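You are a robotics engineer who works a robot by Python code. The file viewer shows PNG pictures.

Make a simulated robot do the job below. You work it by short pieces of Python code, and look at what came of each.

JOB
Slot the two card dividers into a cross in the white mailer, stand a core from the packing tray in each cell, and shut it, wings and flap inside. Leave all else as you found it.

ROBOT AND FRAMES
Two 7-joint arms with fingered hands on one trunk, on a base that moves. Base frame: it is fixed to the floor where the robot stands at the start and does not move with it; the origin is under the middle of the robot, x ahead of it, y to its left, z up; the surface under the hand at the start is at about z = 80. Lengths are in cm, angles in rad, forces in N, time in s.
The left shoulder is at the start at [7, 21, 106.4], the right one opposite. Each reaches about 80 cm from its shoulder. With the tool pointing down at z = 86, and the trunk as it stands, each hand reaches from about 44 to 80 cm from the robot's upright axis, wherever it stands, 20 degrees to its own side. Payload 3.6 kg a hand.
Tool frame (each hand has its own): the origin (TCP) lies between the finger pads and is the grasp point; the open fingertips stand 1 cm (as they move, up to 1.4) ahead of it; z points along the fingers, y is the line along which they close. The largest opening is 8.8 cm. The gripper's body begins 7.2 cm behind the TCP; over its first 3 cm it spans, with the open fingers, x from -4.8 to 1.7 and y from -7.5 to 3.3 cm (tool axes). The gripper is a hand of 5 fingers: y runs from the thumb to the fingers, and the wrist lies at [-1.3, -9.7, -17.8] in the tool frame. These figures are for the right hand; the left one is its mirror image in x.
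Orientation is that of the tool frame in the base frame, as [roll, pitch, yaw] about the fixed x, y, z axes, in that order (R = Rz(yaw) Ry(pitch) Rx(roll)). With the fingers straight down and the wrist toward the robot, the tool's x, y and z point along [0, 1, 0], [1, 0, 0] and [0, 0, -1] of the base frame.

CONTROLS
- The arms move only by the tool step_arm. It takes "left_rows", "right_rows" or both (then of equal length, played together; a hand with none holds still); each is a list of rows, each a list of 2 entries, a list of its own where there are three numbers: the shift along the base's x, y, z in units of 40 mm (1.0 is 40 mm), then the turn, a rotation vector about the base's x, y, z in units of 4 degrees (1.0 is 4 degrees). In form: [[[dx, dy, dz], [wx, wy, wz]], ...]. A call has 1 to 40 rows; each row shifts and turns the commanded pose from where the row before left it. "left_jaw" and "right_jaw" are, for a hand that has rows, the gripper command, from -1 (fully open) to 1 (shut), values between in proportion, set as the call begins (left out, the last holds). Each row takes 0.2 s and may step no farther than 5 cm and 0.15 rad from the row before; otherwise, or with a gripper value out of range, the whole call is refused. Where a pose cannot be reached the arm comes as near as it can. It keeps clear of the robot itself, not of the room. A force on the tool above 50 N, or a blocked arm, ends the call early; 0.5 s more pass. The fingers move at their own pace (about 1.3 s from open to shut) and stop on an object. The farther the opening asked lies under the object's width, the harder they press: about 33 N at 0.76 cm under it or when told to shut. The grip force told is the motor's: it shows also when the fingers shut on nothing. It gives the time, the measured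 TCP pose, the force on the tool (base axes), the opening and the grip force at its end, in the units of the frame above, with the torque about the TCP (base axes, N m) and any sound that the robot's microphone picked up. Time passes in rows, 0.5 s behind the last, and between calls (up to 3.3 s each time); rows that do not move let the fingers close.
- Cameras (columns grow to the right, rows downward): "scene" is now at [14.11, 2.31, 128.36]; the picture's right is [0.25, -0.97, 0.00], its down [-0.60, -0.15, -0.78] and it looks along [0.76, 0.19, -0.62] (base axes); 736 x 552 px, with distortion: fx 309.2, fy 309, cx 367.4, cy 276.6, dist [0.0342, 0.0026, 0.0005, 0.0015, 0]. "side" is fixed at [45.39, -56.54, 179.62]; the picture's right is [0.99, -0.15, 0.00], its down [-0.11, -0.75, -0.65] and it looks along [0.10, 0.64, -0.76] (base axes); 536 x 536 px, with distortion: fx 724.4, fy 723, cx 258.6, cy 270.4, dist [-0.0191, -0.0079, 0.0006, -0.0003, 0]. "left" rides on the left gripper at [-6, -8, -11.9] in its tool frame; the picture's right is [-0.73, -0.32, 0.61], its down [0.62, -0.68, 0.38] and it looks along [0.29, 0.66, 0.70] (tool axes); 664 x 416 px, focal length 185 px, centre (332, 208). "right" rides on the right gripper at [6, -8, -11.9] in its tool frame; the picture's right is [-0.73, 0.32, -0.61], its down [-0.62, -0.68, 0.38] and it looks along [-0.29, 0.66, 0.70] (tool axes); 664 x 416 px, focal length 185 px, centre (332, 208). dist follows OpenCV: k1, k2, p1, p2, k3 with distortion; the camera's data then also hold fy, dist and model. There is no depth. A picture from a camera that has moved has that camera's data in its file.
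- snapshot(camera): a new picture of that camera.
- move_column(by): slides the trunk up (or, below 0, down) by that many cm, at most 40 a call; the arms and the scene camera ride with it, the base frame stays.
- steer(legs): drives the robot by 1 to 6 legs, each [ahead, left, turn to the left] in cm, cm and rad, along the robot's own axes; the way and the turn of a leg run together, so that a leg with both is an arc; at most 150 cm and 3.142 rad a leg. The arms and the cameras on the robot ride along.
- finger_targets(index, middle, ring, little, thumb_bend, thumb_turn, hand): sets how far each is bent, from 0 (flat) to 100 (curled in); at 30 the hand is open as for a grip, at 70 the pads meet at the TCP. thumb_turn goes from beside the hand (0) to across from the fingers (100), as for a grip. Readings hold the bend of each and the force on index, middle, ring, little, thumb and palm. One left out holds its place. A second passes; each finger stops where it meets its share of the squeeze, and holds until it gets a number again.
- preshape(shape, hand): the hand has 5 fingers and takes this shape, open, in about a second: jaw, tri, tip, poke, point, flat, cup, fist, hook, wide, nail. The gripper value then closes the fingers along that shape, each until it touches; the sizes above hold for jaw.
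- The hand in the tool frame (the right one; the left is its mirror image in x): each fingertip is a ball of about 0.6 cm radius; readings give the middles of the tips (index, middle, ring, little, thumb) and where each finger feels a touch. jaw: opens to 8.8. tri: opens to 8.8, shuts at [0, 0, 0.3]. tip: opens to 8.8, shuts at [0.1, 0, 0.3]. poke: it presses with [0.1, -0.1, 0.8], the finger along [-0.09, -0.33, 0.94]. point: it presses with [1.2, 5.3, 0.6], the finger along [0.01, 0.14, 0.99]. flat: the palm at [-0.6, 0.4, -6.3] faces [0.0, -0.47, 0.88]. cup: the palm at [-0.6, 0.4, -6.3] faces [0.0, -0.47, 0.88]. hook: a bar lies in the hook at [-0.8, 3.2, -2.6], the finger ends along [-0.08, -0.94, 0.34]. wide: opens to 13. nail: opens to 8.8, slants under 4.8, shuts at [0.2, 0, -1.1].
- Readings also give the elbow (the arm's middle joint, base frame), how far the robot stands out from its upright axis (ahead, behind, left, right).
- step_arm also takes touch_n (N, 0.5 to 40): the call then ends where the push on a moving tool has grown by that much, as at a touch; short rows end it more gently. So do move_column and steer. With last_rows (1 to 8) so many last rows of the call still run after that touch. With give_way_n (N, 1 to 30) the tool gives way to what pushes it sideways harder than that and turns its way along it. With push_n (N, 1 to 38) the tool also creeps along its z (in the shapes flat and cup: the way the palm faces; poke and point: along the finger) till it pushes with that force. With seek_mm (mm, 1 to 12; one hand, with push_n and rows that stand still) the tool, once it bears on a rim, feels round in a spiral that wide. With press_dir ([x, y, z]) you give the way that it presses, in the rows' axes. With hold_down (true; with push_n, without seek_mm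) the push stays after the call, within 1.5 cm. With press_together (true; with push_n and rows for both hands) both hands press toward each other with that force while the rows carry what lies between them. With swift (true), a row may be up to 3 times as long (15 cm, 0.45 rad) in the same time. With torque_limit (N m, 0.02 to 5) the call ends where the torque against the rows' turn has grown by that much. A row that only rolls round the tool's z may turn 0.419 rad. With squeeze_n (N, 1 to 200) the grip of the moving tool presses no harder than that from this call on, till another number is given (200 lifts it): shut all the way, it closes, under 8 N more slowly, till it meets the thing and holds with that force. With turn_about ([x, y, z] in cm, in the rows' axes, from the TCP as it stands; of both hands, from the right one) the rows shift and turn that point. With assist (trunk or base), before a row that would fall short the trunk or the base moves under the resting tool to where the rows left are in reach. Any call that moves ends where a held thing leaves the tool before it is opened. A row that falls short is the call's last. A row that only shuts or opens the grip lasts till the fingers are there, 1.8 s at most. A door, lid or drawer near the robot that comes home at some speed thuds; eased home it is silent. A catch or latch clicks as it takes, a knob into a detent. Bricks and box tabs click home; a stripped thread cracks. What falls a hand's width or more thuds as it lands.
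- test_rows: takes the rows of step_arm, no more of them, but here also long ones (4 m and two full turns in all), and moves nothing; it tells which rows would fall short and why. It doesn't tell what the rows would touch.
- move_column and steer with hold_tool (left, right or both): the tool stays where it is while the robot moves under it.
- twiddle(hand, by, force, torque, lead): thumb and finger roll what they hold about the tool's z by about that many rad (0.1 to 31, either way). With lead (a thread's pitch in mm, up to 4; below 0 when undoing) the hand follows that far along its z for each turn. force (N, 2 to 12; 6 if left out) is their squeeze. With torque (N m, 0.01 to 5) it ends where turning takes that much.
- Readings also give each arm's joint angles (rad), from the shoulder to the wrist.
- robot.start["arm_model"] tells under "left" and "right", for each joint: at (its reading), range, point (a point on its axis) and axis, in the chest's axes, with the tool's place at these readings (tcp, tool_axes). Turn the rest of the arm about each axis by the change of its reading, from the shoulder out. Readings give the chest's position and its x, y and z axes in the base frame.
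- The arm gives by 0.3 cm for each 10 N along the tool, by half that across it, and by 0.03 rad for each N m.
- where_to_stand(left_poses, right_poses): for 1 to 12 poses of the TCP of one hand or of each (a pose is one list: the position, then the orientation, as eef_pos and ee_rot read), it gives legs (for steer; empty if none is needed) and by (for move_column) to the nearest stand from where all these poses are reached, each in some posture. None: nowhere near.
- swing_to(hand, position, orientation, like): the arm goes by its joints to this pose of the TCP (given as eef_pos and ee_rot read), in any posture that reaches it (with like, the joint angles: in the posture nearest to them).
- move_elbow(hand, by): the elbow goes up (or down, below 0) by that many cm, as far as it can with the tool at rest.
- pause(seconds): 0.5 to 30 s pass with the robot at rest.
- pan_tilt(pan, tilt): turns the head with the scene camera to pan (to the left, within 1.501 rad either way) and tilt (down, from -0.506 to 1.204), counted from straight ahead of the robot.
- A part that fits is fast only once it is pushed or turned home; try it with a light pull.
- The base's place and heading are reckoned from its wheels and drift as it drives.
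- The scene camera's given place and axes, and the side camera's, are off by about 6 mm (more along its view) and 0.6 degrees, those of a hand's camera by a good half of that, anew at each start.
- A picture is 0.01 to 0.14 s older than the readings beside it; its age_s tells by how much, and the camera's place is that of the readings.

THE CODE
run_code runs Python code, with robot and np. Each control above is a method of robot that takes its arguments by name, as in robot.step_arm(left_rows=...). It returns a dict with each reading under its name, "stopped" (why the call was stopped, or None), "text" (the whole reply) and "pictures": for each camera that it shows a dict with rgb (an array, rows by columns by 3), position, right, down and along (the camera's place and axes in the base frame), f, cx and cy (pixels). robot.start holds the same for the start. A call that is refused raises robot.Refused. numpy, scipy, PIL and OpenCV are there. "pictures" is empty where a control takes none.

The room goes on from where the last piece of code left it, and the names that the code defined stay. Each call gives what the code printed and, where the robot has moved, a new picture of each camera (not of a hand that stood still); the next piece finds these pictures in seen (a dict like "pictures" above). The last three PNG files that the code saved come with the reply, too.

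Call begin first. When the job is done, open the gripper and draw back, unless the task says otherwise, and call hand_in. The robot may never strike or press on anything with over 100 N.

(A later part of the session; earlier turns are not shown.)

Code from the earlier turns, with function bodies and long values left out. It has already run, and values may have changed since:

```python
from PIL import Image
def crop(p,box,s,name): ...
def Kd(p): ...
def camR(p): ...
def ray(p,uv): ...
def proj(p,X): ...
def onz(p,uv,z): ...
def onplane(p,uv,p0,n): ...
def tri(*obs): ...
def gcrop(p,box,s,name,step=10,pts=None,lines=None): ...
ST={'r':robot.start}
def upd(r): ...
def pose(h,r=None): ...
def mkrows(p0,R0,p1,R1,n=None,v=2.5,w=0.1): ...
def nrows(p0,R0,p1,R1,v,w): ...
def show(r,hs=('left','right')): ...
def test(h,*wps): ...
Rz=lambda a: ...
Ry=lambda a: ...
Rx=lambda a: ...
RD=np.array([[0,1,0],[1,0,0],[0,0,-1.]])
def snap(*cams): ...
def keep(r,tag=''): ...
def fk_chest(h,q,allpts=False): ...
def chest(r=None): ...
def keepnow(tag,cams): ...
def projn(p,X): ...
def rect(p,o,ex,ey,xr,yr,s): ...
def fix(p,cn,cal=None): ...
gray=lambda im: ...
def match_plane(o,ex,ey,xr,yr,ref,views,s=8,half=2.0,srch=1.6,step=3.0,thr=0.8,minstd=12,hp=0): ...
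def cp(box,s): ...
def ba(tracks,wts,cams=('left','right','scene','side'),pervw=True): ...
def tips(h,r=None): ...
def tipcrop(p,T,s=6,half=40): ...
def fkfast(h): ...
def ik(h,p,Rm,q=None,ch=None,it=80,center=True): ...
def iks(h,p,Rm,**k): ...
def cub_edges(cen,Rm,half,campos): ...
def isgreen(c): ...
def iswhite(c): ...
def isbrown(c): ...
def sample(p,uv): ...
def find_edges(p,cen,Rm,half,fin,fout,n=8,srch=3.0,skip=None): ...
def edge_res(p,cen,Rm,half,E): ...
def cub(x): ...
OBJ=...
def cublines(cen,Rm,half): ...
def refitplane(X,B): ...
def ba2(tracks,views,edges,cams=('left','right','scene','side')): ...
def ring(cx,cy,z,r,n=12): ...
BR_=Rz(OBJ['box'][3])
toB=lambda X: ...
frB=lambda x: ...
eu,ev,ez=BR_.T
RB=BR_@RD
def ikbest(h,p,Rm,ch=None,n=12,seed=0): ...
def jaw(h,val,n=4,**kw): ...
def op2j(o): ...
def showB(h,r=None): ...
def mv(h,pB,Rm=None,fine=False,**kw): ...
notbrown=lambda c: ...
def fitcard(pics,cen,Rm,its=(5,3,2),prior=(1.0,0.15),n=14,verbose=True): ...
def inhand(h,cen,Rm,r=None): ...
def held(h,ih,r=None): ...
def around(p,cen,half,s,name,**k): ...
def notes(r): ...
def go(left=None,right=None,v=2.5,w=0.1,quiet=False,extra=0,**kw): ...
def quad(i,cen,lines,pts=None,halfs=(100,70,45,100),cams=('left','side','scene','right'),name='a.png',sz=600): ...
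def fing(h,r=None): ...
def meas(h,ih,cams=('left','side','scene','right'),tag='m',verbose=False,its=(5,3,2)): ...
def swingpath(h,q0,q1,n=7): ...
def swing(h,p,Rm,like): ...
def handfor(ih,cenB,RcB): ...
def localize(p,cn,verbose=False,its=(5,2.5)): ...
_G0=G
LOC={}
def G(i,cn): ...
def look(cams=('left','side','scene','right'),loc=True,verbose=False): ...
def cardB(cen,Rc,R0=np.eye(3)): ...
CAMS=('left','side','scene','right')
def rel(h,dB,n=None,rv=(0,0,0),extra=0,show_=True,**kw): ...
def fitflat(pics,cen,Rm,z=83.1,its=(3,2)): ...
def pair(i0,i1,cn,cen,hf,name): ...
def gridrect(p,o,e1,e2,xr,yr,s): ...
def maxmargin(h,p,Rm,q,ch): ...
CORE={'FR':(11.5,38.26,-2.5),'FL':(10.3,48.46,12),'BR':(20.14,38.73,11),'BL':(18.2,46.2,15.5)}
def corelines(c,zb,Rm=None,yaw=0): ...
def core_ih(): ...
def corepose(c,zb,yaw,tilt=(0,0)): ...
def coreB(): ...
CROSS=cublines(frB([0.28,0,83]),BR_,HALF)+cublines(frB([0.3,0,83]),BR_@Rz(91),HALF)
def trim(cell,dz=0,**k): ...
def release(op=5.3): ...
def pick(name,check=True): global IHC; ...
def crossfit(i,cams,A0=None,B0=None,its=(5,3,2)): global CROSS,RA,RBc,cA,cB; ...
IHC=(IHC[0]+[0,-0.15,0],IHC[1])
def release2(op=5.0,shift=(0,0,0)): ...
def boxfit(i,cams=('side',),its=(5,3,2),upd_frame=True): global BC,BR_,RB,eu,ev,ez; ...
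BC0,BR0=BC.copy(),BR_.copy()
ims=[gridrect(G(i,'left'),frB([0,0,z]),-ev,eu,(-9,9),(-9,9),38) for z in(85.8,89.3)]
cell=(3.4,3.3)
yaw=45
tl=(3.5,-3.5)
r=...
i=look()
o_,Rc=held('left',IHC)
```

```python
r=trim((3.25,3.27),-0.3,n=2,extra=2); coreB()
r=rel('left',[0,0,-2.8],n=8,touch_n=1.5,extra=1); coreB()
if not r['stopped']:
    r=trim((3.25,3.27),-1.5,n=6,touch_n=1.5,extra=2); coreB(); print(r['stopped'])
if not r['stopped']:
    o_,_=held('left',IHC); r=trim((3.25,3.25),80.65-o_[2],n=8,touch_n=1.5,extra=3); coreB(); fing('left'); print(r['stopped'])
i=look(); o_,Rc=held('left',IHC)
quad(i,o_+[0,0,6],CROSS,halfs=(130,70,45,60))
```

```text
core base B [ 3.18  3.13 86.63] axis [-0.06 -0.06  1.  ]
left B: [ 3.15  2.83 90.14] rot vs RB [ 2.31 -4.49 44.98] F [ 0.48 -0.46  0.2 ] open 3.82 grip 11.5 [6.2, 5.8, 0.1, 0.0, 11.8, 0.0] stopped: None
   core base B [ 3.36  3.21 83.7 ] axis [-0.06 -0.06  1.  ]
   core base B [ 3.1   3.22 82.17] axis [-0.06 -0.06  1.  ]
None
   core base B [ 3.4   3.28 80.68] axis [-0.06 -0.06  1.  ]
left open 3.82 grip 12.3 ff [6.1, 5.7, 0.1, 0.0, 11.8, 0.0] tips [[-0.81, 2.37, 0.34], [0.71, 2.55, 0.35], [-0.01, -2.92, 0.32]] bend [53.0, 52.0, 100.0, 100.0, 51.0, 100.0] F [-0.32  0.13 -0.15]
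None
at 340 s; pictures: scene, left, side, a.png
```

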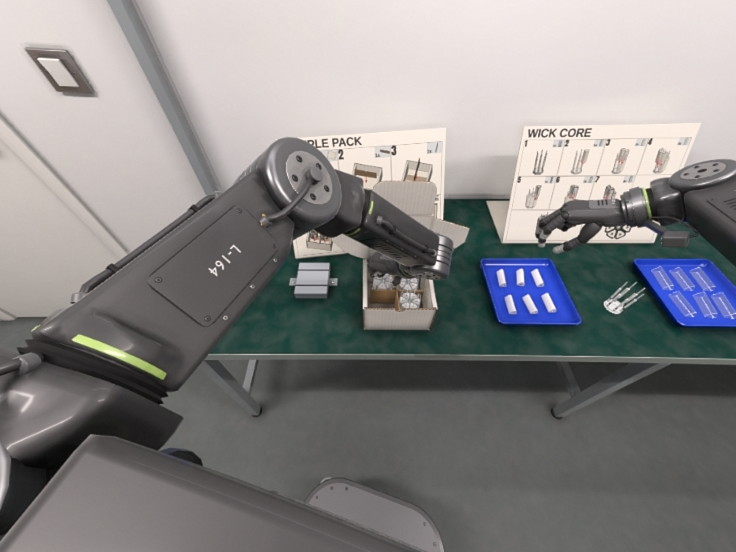

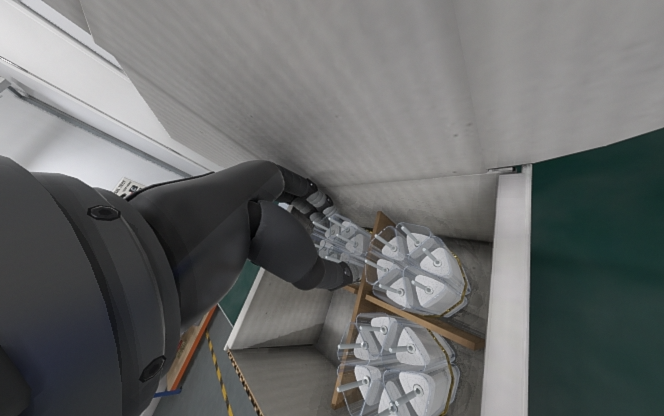

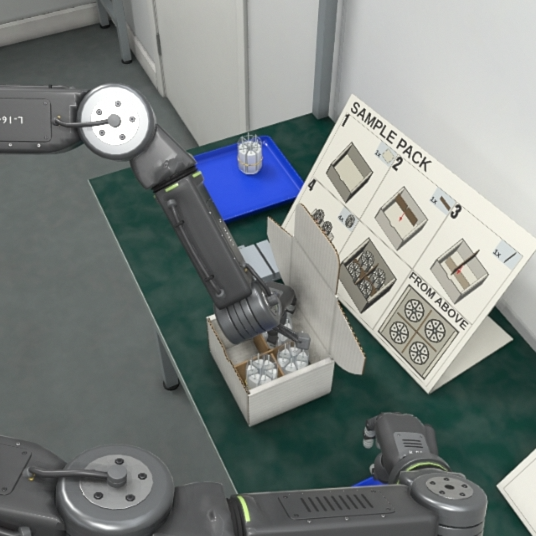

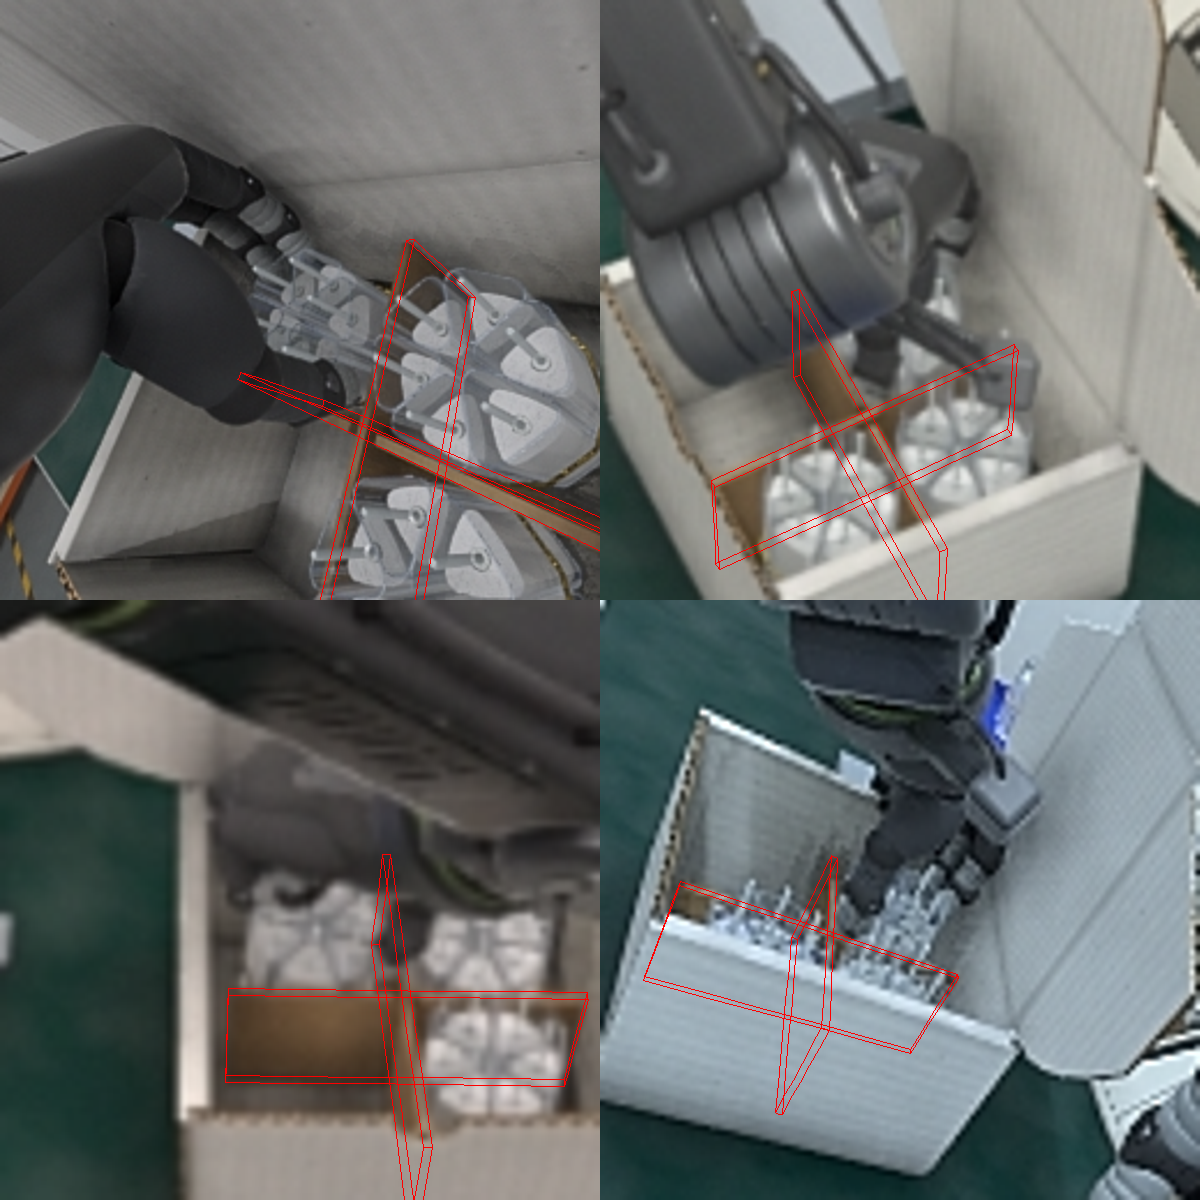

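```python
r=rel('left',[-0.08,0,-0.08],n=1,extra=1,show_=False)
r=release2(5.05)
if not r['stopped']:
    r=rel('left',[-0.6,-0.2,2],n=3); r=rel('left',[-3,0,6],n=5)
    r=mv('left',[-4,16,98],RB,extra=2); print(r['left_joint angles'])
i=look(loc=False); 
for k in CORE: CORE[k]=tuple(frB([CORE[k][0],CORE[k][1],0])[:2])+(CORE[k][2]+OBJ['box'][3],)
boxfit(i)
for k in CORE: CORE[k]=tuple(toB([CORE[k][0],CORE[k][1],0])[:2])+(CORE[k][2]-OBJ['box'][3],)
for cn in CAMS: LOC[(i,cn)]=localize(_G0(i,cn),cn)
crossfit(i,CAMS,its=(3,2))
quad(i,frB([0,0,85]),CROSS,halfs=(90,70,45,60))
```

```text
left open 5.18 grip 0.0 ff [1.0, 0.5, 0.1, 0.0, 0.0, 0.1] tips [[-0.73, 3.19, 0.25], [0.86, 3.07, 0.38], [-0.02, -3.2, 0.28]] bend [47.0, 47.0, 95.0, 96.0, 46.0, 100.0] F [-0.75 -0.12 -0.08]
left B: [ 2.38  2.85 91.44] rot vs RB [ 2.15 -4.56 45.05] F [0.37 0.51 0.  ] open 5.28 grip 0.0 [0.1, 0.1, 0.0, 0.1, 0.1, 0.1] stopped: None
left B: [-0.37  2.74 97.43] rot vs RB [ 1.98 -4.63 45.05] F [0.4  0.29 0.6 ] open 5.28 grip 0.0 [0.1, 0.0, 0.0, 0.0, 0.1, 0.0] stopped: None
left B: [-4.03 16.13 98.01] rot vs RB [-0.23  0.03 -0.06] F [-0.09  0.04  0.24] open 5.28 grip 0.0 [0.0, 0.0, 0.1, 0.0, 0.0, 0.0] stopped: None
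[2.028, 0.798, -2.475, 2.231, 0.74, -1.1, 2.021]
  box n [77] med 0.07 moved (B0 axes) [0.39 0.14] yaw -0.73
  flat n [25, 24, 33, 4] med 0.18326385448834284
  card B [-0.01 -0.34 83.  ] rot [ 0.    0.   -0.83]
  flat n [14, 16, 24, 1] med 1.2341855724046618
  card B [ 0.57 -0.2  83.  ] rot [0.   0.   1.56]
at 349 s; pictures: scene, left, side, a.png
```

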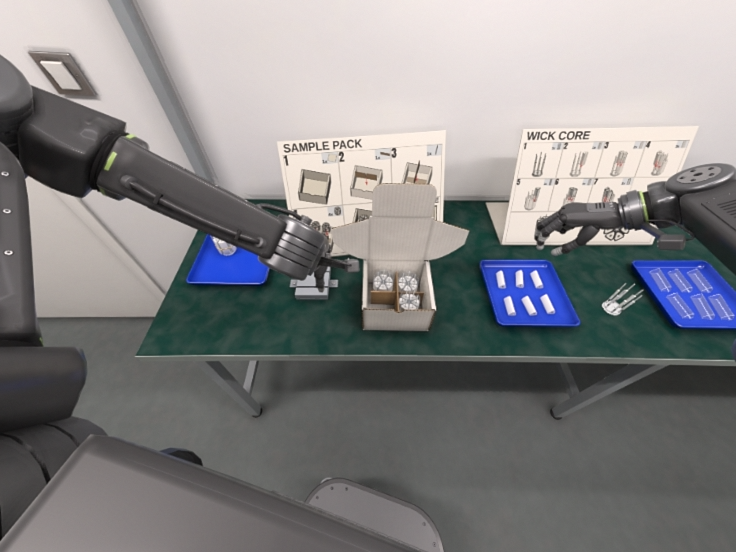

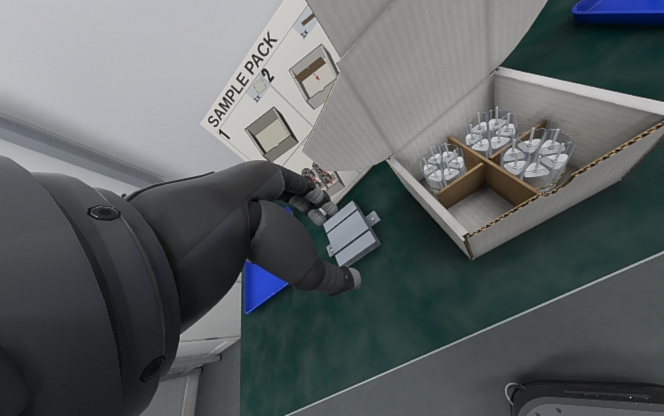

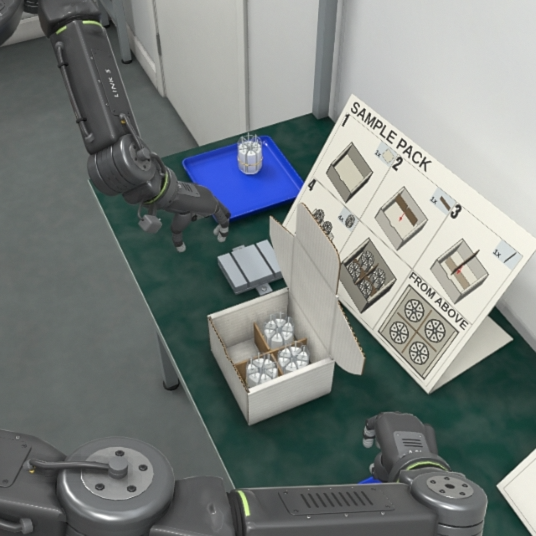

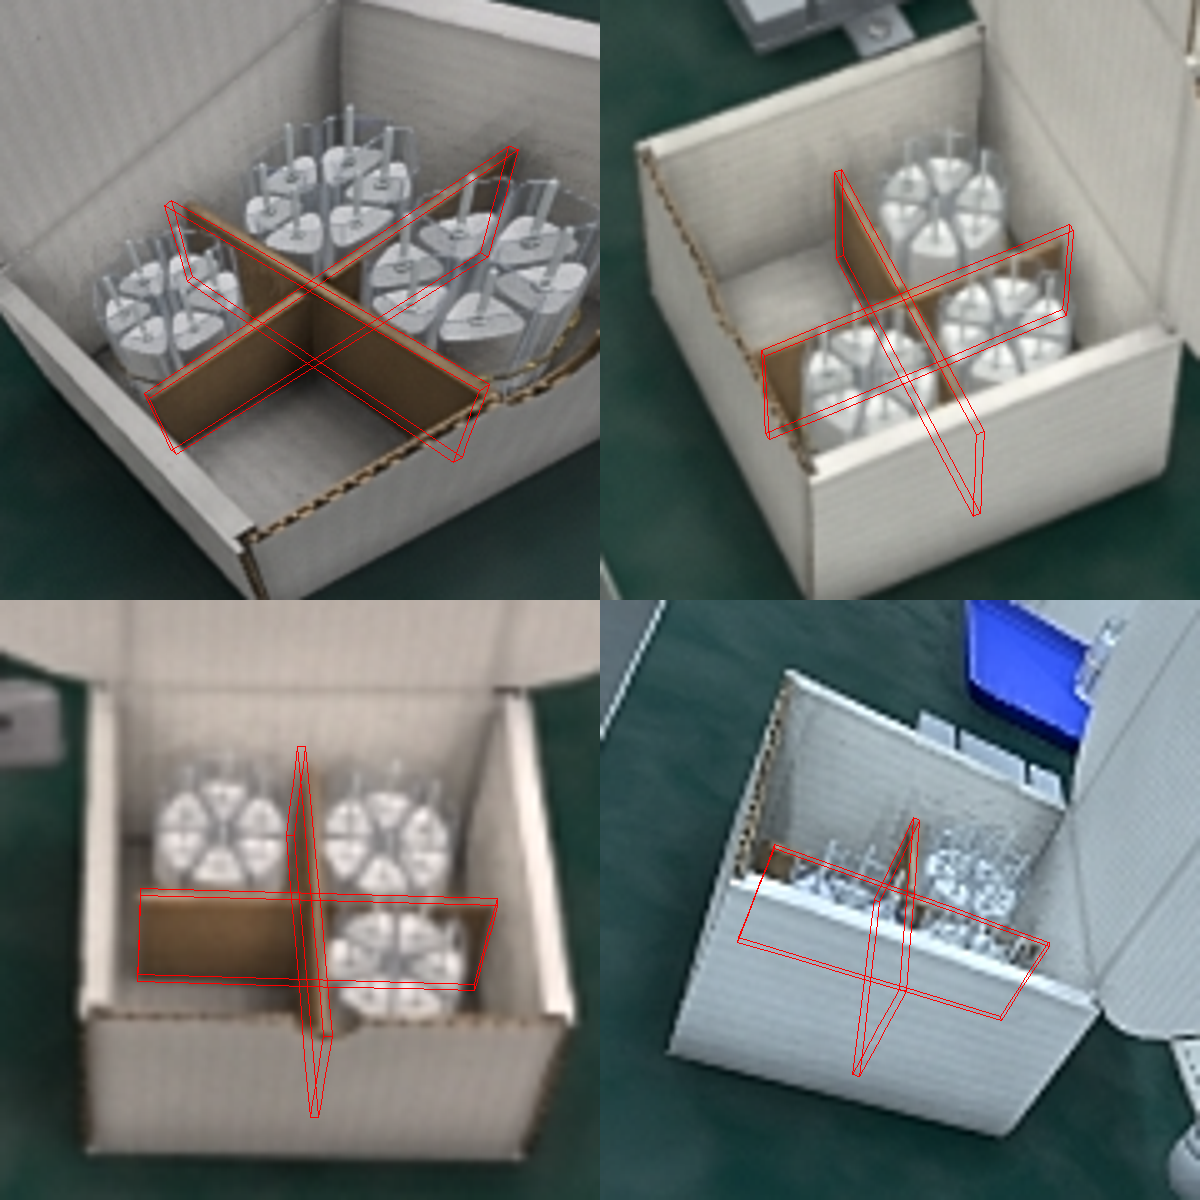

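```python
r=go(left=(frB([-8,12,101]),RB),right=(frB([-4,-9,102]),BR_@Rx(40)@Rz(30)@RD),extra=2)
ims=[]
for sh in ('point','poke','flat'):
    r=upd(robot.preshape(shape=sh,hand='left')); r=upd(robot.pause(seconds=0.6)); print(sh,r['left_fingertips'],r['left_bend'])
    i=look(('right',),loc=False); p,Rm=pose('left')
    ims.append(gridrect(G(i,'right'),p,Rm[:,1],-Rm[:,2],(-8,10),(-2,15),26))
Image.fromarray(np.hstack(ims)).save('a.png')
```

```text
left B: [ -8.07  11.94 101.04] rot vs RB [ 0.4  -0.03  0.16] F [-0.42  0.16  0.11] open 5.28 grip 0.2 [0.0, 0.0, 0.0, 0.0, 0.0, 0.0] stopped: None
right B: [ -4.14  -9.2  102.17] rot vs RB [ 39.14 -10.33  28.82] F [-0.12  0.71 -0.1 ] open 1.84 grip 0.1 [0.0, 0.0, 0.0, 0.0, 0.0, 0.1] stopped: None
point [[-1.07, 5.37, 0.04], [0.84, -0.64, -4.77], [1.99, -0.8, -5.31], [3.06, -0.86, -5.64], [-1.52, 2.59, -2.24]] [29.0, 100.0, 100.0, 100.0, 99.0, 87.0]
poke [[-0.17, 0.13, 0.31], [0.65, -0.22, -3.93], [2.07, -0.65, -4.54], [3.06, -0.68, -5.17], [-0.55, -0.31, -3.43]] [71.0, 93.0, 95.0, 96.0, 100.0, 100.0]
flat [[-1.0, 7.84, -1.77], [0.88, 8.93, -1.6], [2.66, 8.19, -2.04], [4.57, 6.27, -3.02], [-3.42, 4.67, -3.94]] [1.0, 0.0, 1.0, 1.0, 70.0, 1.0]
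at 357 s; pictures: scene, right, left, side, a.png
```

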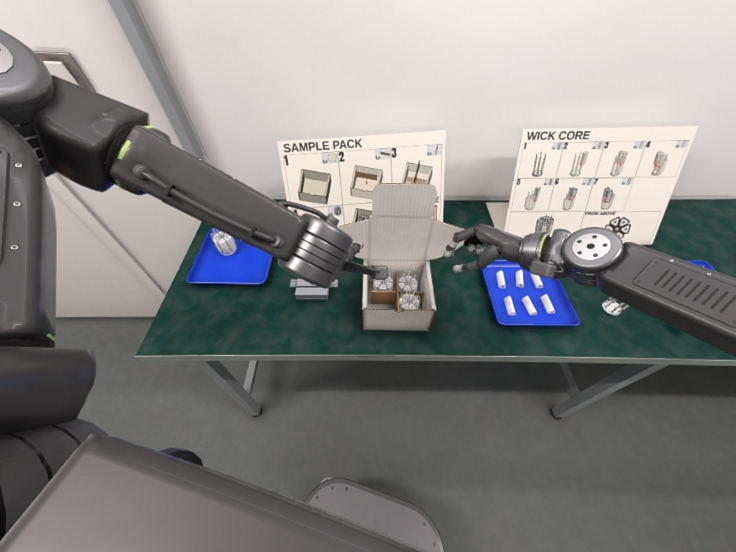

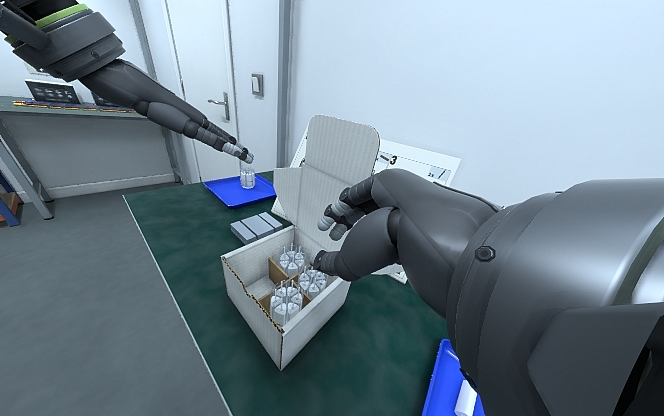

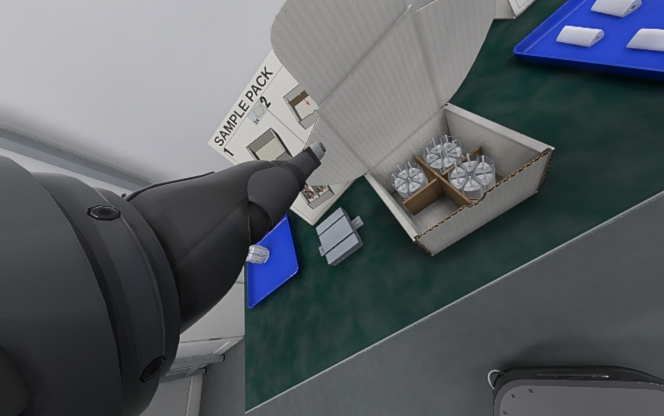

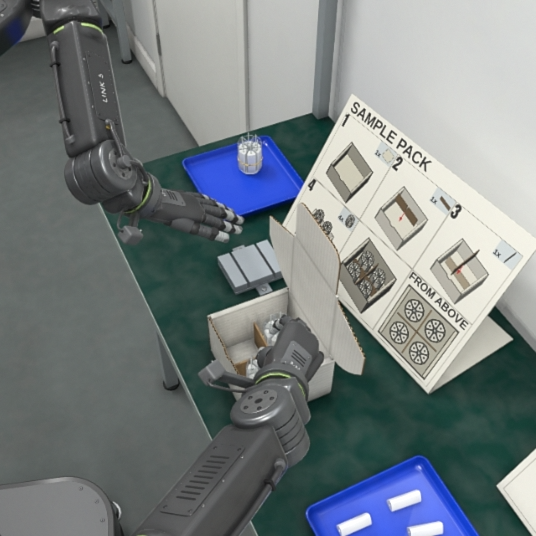

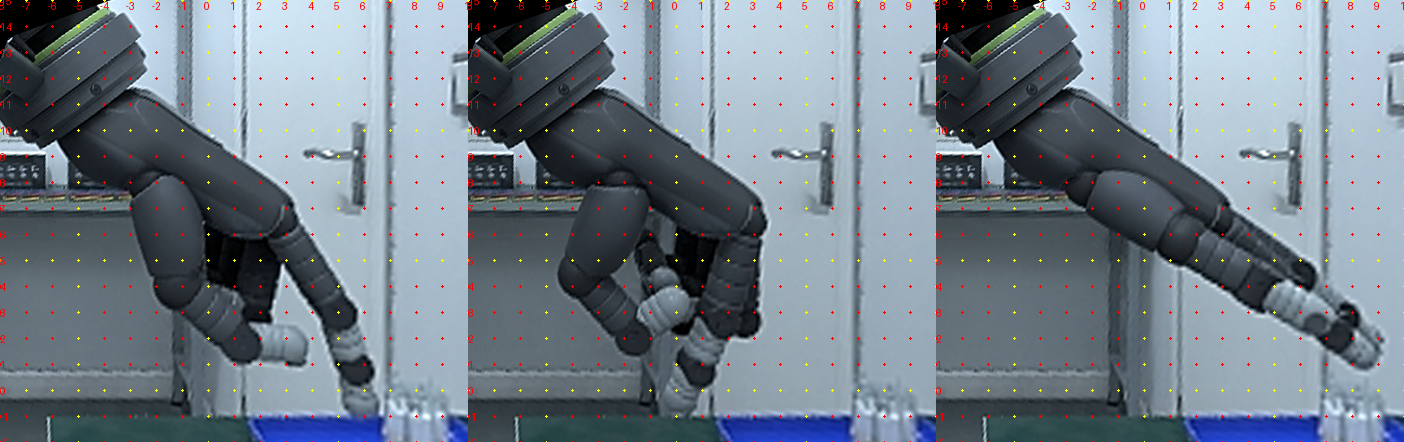

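```python
r=go(left=(frB([-4,6,96]),RB),right=(frB([-4,-22,100]),BR_@Rx(15)@Rz(45)@RD),extra=4)
def gaps(i,cn,name='a.png'):
    p=G(i,cn); print('cam',toB(p['position']))
    ims=[gridrect(p,frB([0,0,z]),-ev,eu,(-9,9),(-9,9),38) for z in(85.7,89.3)]
    Image.fromarray(np.hstack(ims)).save(name)
i=look(verbose=True); gaps(i,'left')
```

```text
left B: [-3.93  6.01 96.05] rot vs RB [-0.11 -0.03 -0.12] F [0.17 0.   0.07] open 0.00 grip 0.0 [0.0, 0.0, 0.0, 0.0, 0.0, 0.1] stopped: None
right B: [ -4.14 -21.51  99.81] rot vs RB [14.47 -5.86 44.82] F [-0.06 -0.19 -0.06] open 1.84 grip 0.1 [0.1, 0.0, 0.1, 0.1, 0.0, 0.1] stopped: None
  ! right off by 0.54 cm 0.005 rad [ 1.45  0.81 -1.69  1.39  2.25 -0.76 -0.79]
   loc left 50 [ 0.04  0.07 -0.05] [-0.03 -0.06  0.  ] med 0.11855846008930679
   loc side 62 [ 0. -0. -0.] [ 0. -0.  0.] med 0.08431996981507396
   loc scene 46 [0.   0.   0.01] [-0.01 -0.    0.02] med 0.1186390957420182
   loc right 61 [ 0.07  0.14 -0.12] [-0.11  0.   -0.05] med 0.06804461178306317
cam [-12.     0.04 107.25]
at 360 s; pictures: scene, right, left, side, a.png
```

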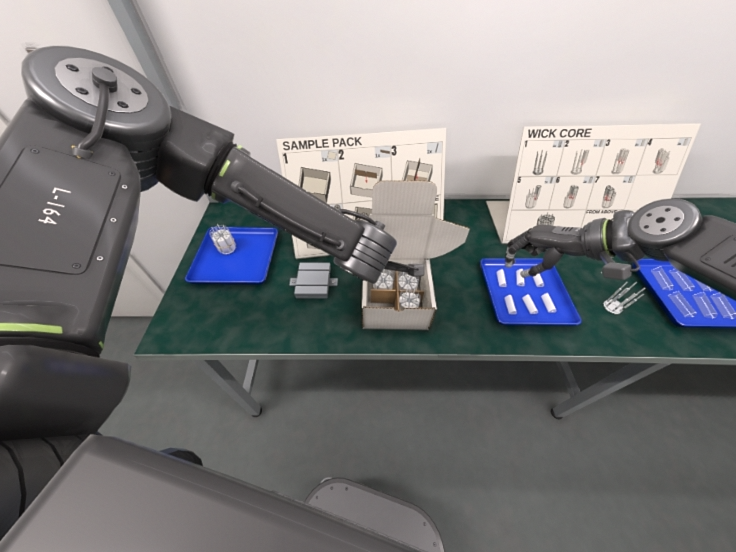

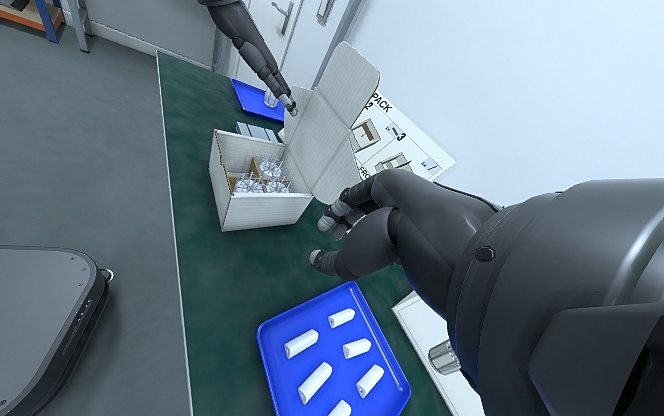

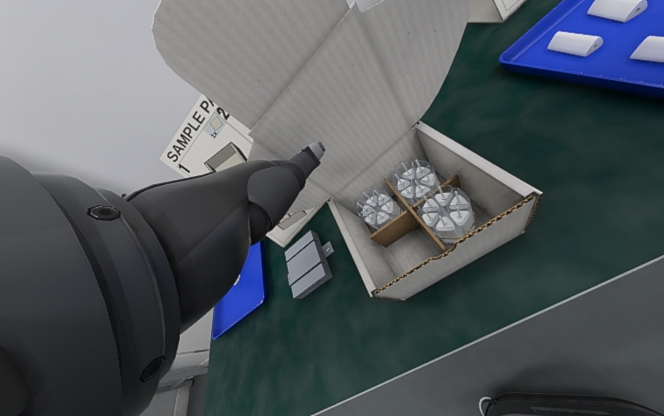

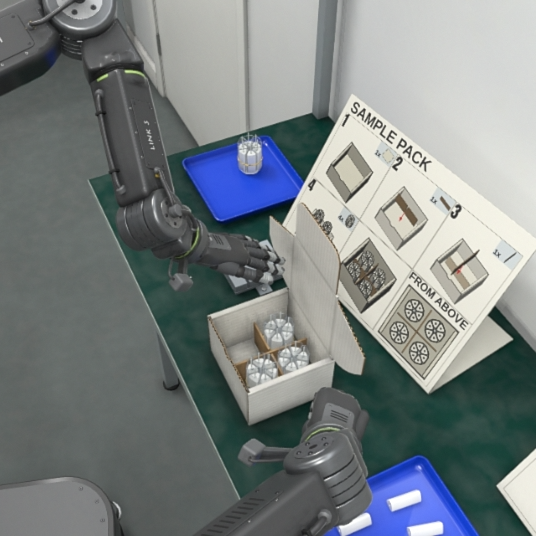

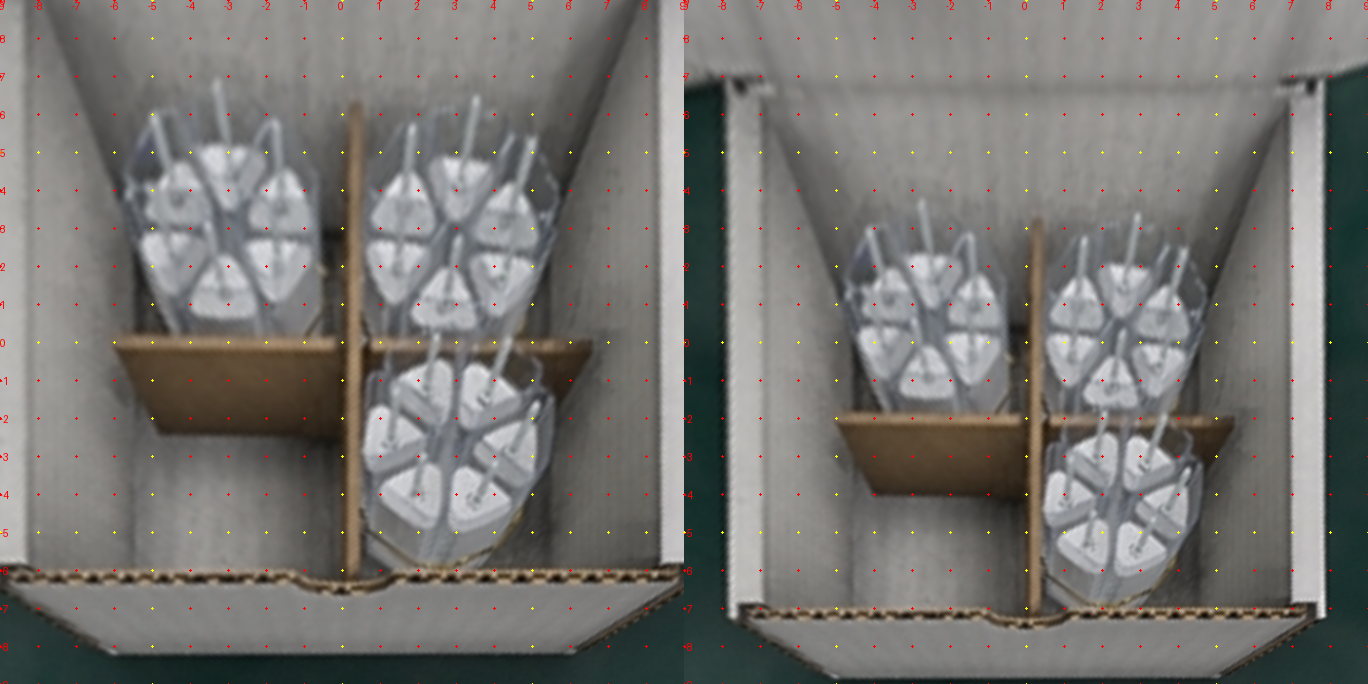

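```python
r=mv('left',[-8,6,98],RB)
r=upd(robot.preshape(shape='point',hand='left'))
r=upd(robot.finger_targets(hand='left',thumb_turn=20,thumb_bend=75)); print(r['left_fingertips'],r['left_bend'])
def tippose(h,k,XB,Rm): return frB(XB)-Rm@np.array(ST['r'][h+'_fingertips'][k]),Rm
Rp=BR_@Ry(6)@RD
r=go(left=tippose('left',0,[-0.05,-0.3,91],Rp),v=1.5)
r=go(left=tippose('left',0,[-0.05,-0.3,87.6],Rp),v=0.6,touch_n=1.5,extra=3); print(toB(tips('left')),r['left_joint angles'])
i=look(); quad(i,frB([0,0,87]),None,pts=tips('left')[:1],halfs=(90,70,45,60))
```

```text
left B: [-8.01  6.2  98.13] rot vs RB [-0.11 -0.15 -0.12] F [-0.19 -0.67 -0.3 ] open 0.00 grip 0.1 [0.0, 0.0, 0.0, 0.0, 0.0, 0.1] stopped: None
[[-1.14, 4.94, 0.21], [0.85, -0.6, -4.76], [2.09, -0.91, -5.13], [3.12, -0.77, -5.68], [-3.01, 0.47, -0.72]] [29.0, 100.0, 99.0, 99.0, 80.0, 74.0]
left B: [-5.16  0.71 91.61] rot vs RB [0.05 6.11 0.05] F [0.06 0.19 0.3 ] open 3.68 grip 0.1 [0.1, 0.1, 0.0, 0.0, 0.1, 0.0] stopped: None
left B: [-4.92  0.72 88.18] rot vs RB [0.05 6.11 0.05] F [ 0.14 -0.08  0.02] open 4.08 grip 0.1 [0.1, 0.0, 0.0, 0.0, 0.0, 0.0] stopped: None
[[ 0.19 -0.35 87.36]
 [-5.01  1.57 92.98]
 [-5.28  2.81 93.38]
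 [-5.08  3.84 93.91]
 [-4.21 -3.23 89.47]] [1.597, 0.326, -2.217, 1.737, 0.871, -1.107, 2.037]
at 367 s; pictures: scene, left, side, a.png
```

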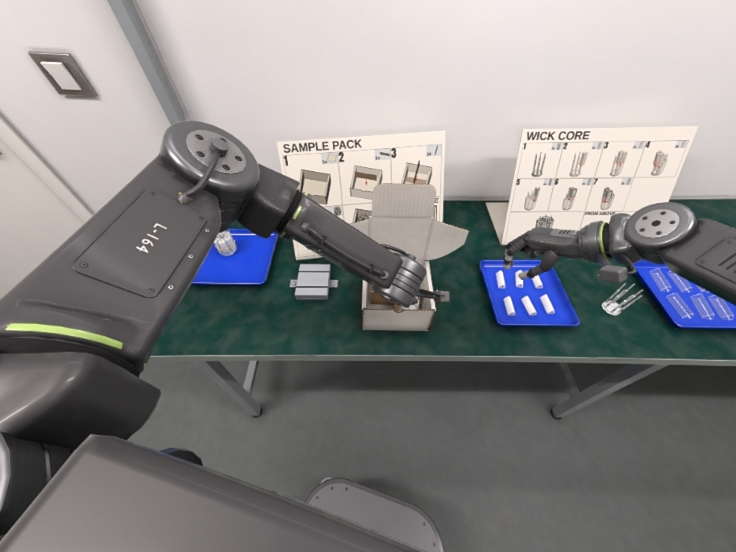

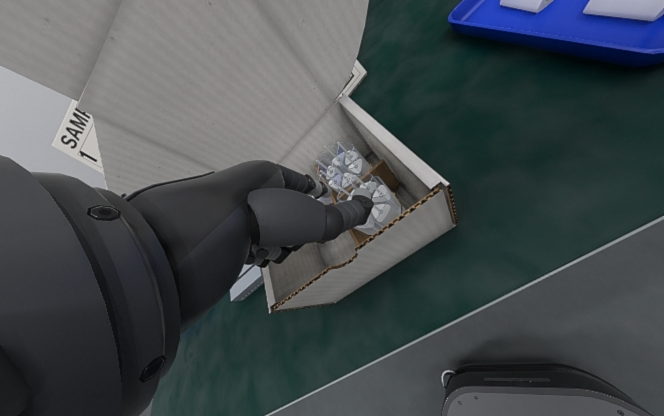

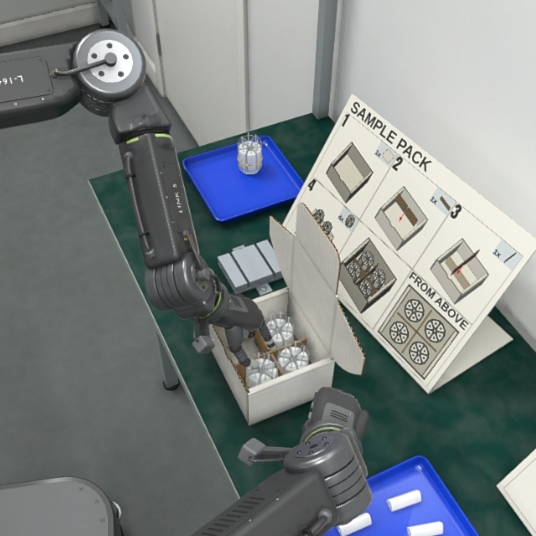

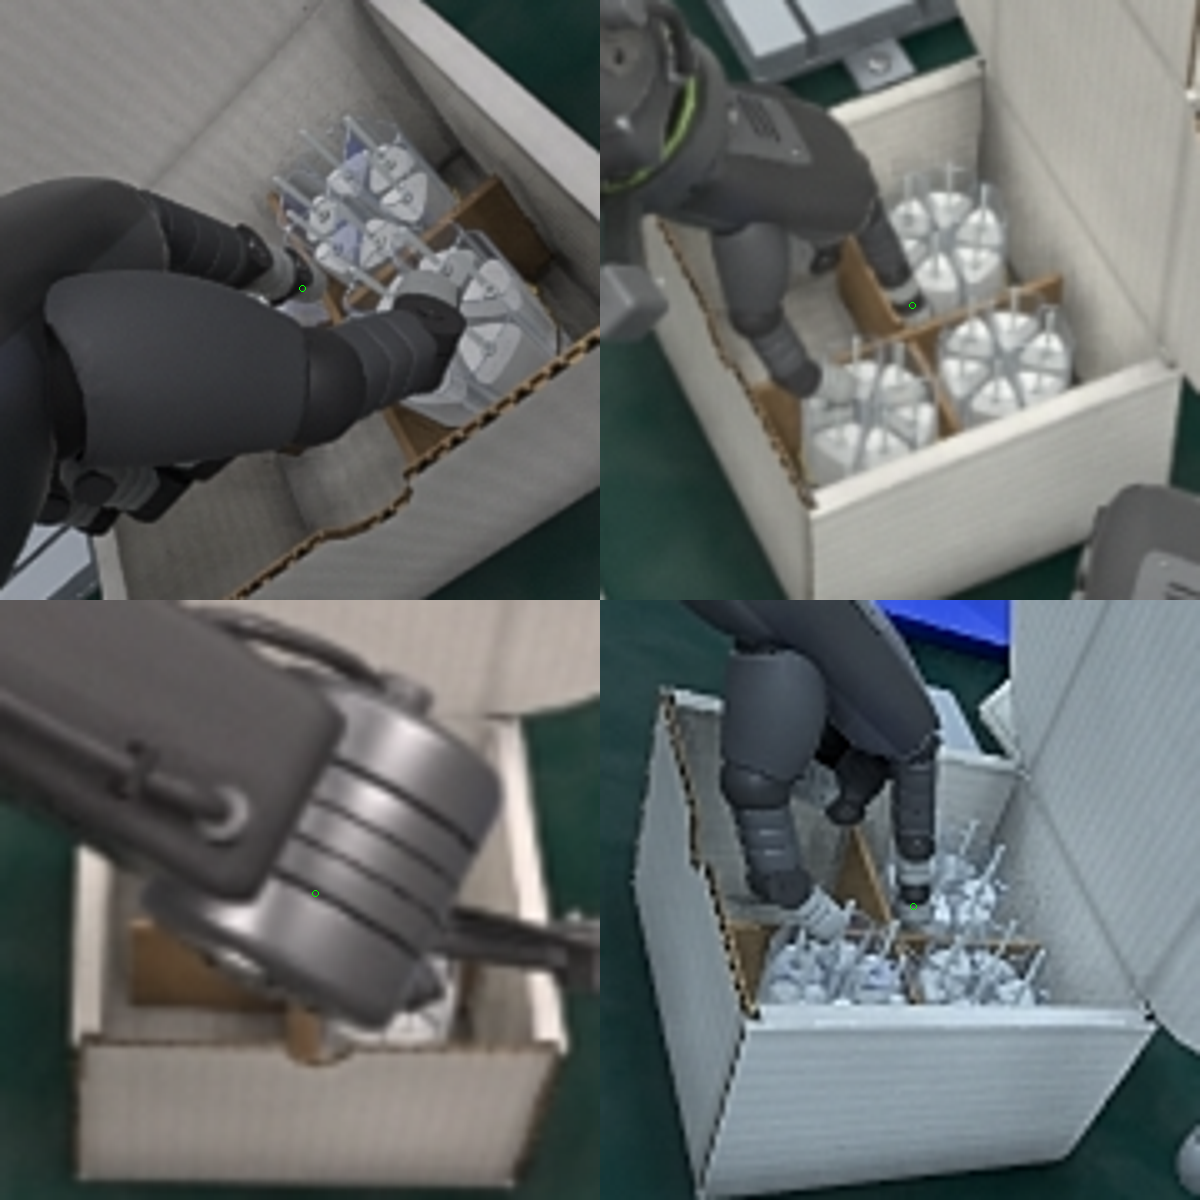

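```python
r=rel('left',[0,0,4],n=4)
r=upd(robot.finger_targets(hand='left',thumb_turn=0,thumb_bend=70)); print(r['left_fingertips'],r['left_bend'])
for k in range(2):
    r=upd(robot.pause(seconds=1.0)); print(r['left_fingertips'],r['left_bend'])
```

```text
left B: [-4.91  0.64 92.37] rot vs RB [0.05 6.11 0.05] F [-0.01  0.32  0.6 ] open 4.22 grip 0.1 [0.0, 0.0, 0.0, 0.1, 0.1, 0.0] stopped: None
[[-1.08, 5.16, 0.27], [0.85, -0.6, -4.76], [2.09, -0.91, -5.13], [3.12, -0.77, -5.68], [-5.06, 0.2, -1.64]] [28.0, 100.0, 99.0, 99.0, 75.0, 50.0]
[[-1.08, 5.16, 0.27], [0.85, -0.6, -4.76], [2.09, -0.91, -5.13], [3.12, -0.77, -5.68], [-5.32, 0.26, -1.85]] [28.0, 100.0, 99.0, 99.0, 74.0, 45.0]
[[-1.08, 5.16, 0.27], [0.85, -0.6, -4.76], [2.09, -0.91, -5.13], [3.12, -0.77, -5.68], [-5.64, 0.35, -2.22]] [28.0, 100.0, 99.0, 99.0, 75.0, 41.0]
at 371 s; pictures: scene, left, side
```

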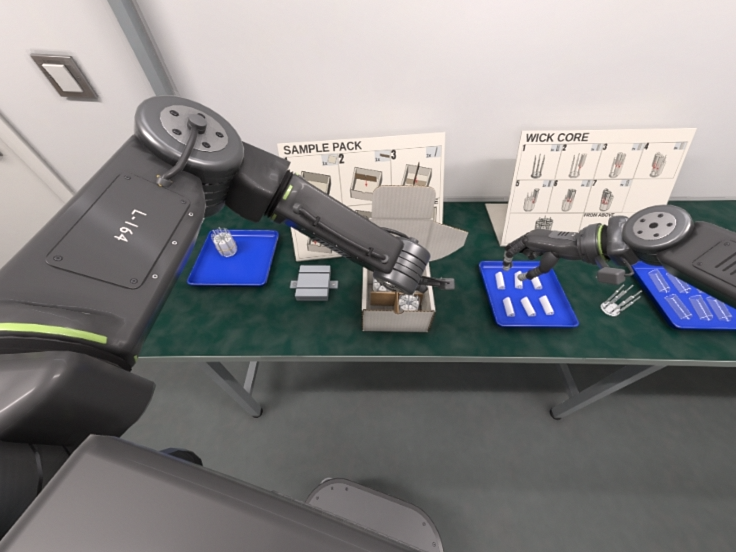

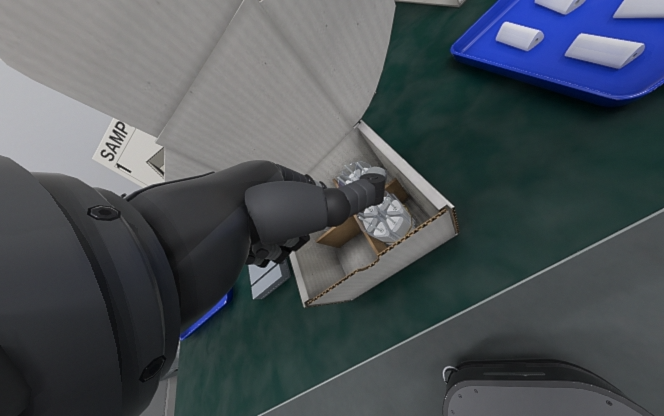

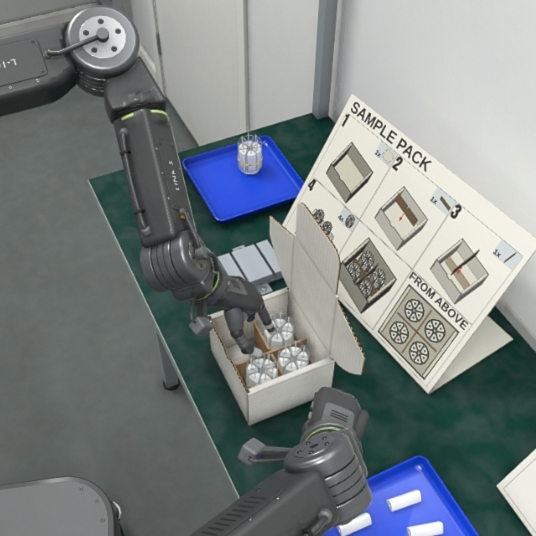

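```python
r=upd(robot.pause(seconds=10)); print(r['left_fingertips'],r['left_bend'])
r=go(left=tippose('left',0,[-0.1,-0.32,87.2],Rp),v=0.8,touch_n=1.5,extra=3); print(toB(tips('left'))[[0,4]])
t_=toB(tips('left'))[0]; r=rel('left',[-0.1-t_[0],-0.32-t_[1],-0.15],n=2,extra=2,show_=False)
r=rel('left',[0,0,-1.0],n=14,touch_n=1.5); print(toB(tips('left'))[0]); 
r=upd(robot.pause(seconds=0.8)); fing('left'); print(r.get('left_touch'))
i1=look(); quad(i1,frB([0,0,87]),None,pts=tips('left')[:1],halfs=(90,70,45,60))
```

```text
[[-1.08, 5.16, 0.27], [0.85, -0.6, -4.76], [2.09, -0.91, -5.13], [3.12, -0.77, -5.68], [-7.02, 1.72, -4.98]] [28.0, 100.0, 99.0, 99.0, 72.0, 4.0]
left B: [-5.32  0.85 87.86] rot vs RB [ 0.12  5.76 -0.06] F [-0.01  0.07  0.06] open 6.98 grip 0.0 [0.1, 0.1, 0.1, 0.0, 0.0, 0.0] stopped: None
[[-0.21 -0.24 87.07]
 [-3.11 -6.18 92.63]]
left B: [-4.95  0.6  87.08] rot vs RB [0.05 5.71 0.05] F [ 0.71 -0.41  0.9 ] open 6.98 grip 0.5 [0.9, 0.0, 0.0, 0.0, 0.0, 0.0] stopped: stopped in row 14 (left hand): the force on the tool changed by as much as was asked; the commanded pose now lies on the row's line, as far along as the tool got
    ["stopped in row 14 (left hand): the force on the tool changed by as much as was asked; the commanded pose now lies on the row's line, as far along as the tool got"]
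[ 0.18 -0.51 86.48]
left open 6.98 grip 0.8 ff [1.0, 0.1, 0.1, 0.0, 0.0, 0.0] tips [[-1.11, 5.16, 0.09], [0.85, -0.6, -4.76], [-7.02, 1.72, -4.98]] bend [28.0, 100.0, 99.0, 99.0, 72.0, 4.0] F [-0.37 -0.25  0.97]
[[-1.05, 5.21, 0.62], None, None, None, None]
at 389 s; pictures: scene, left, side, a.png
```

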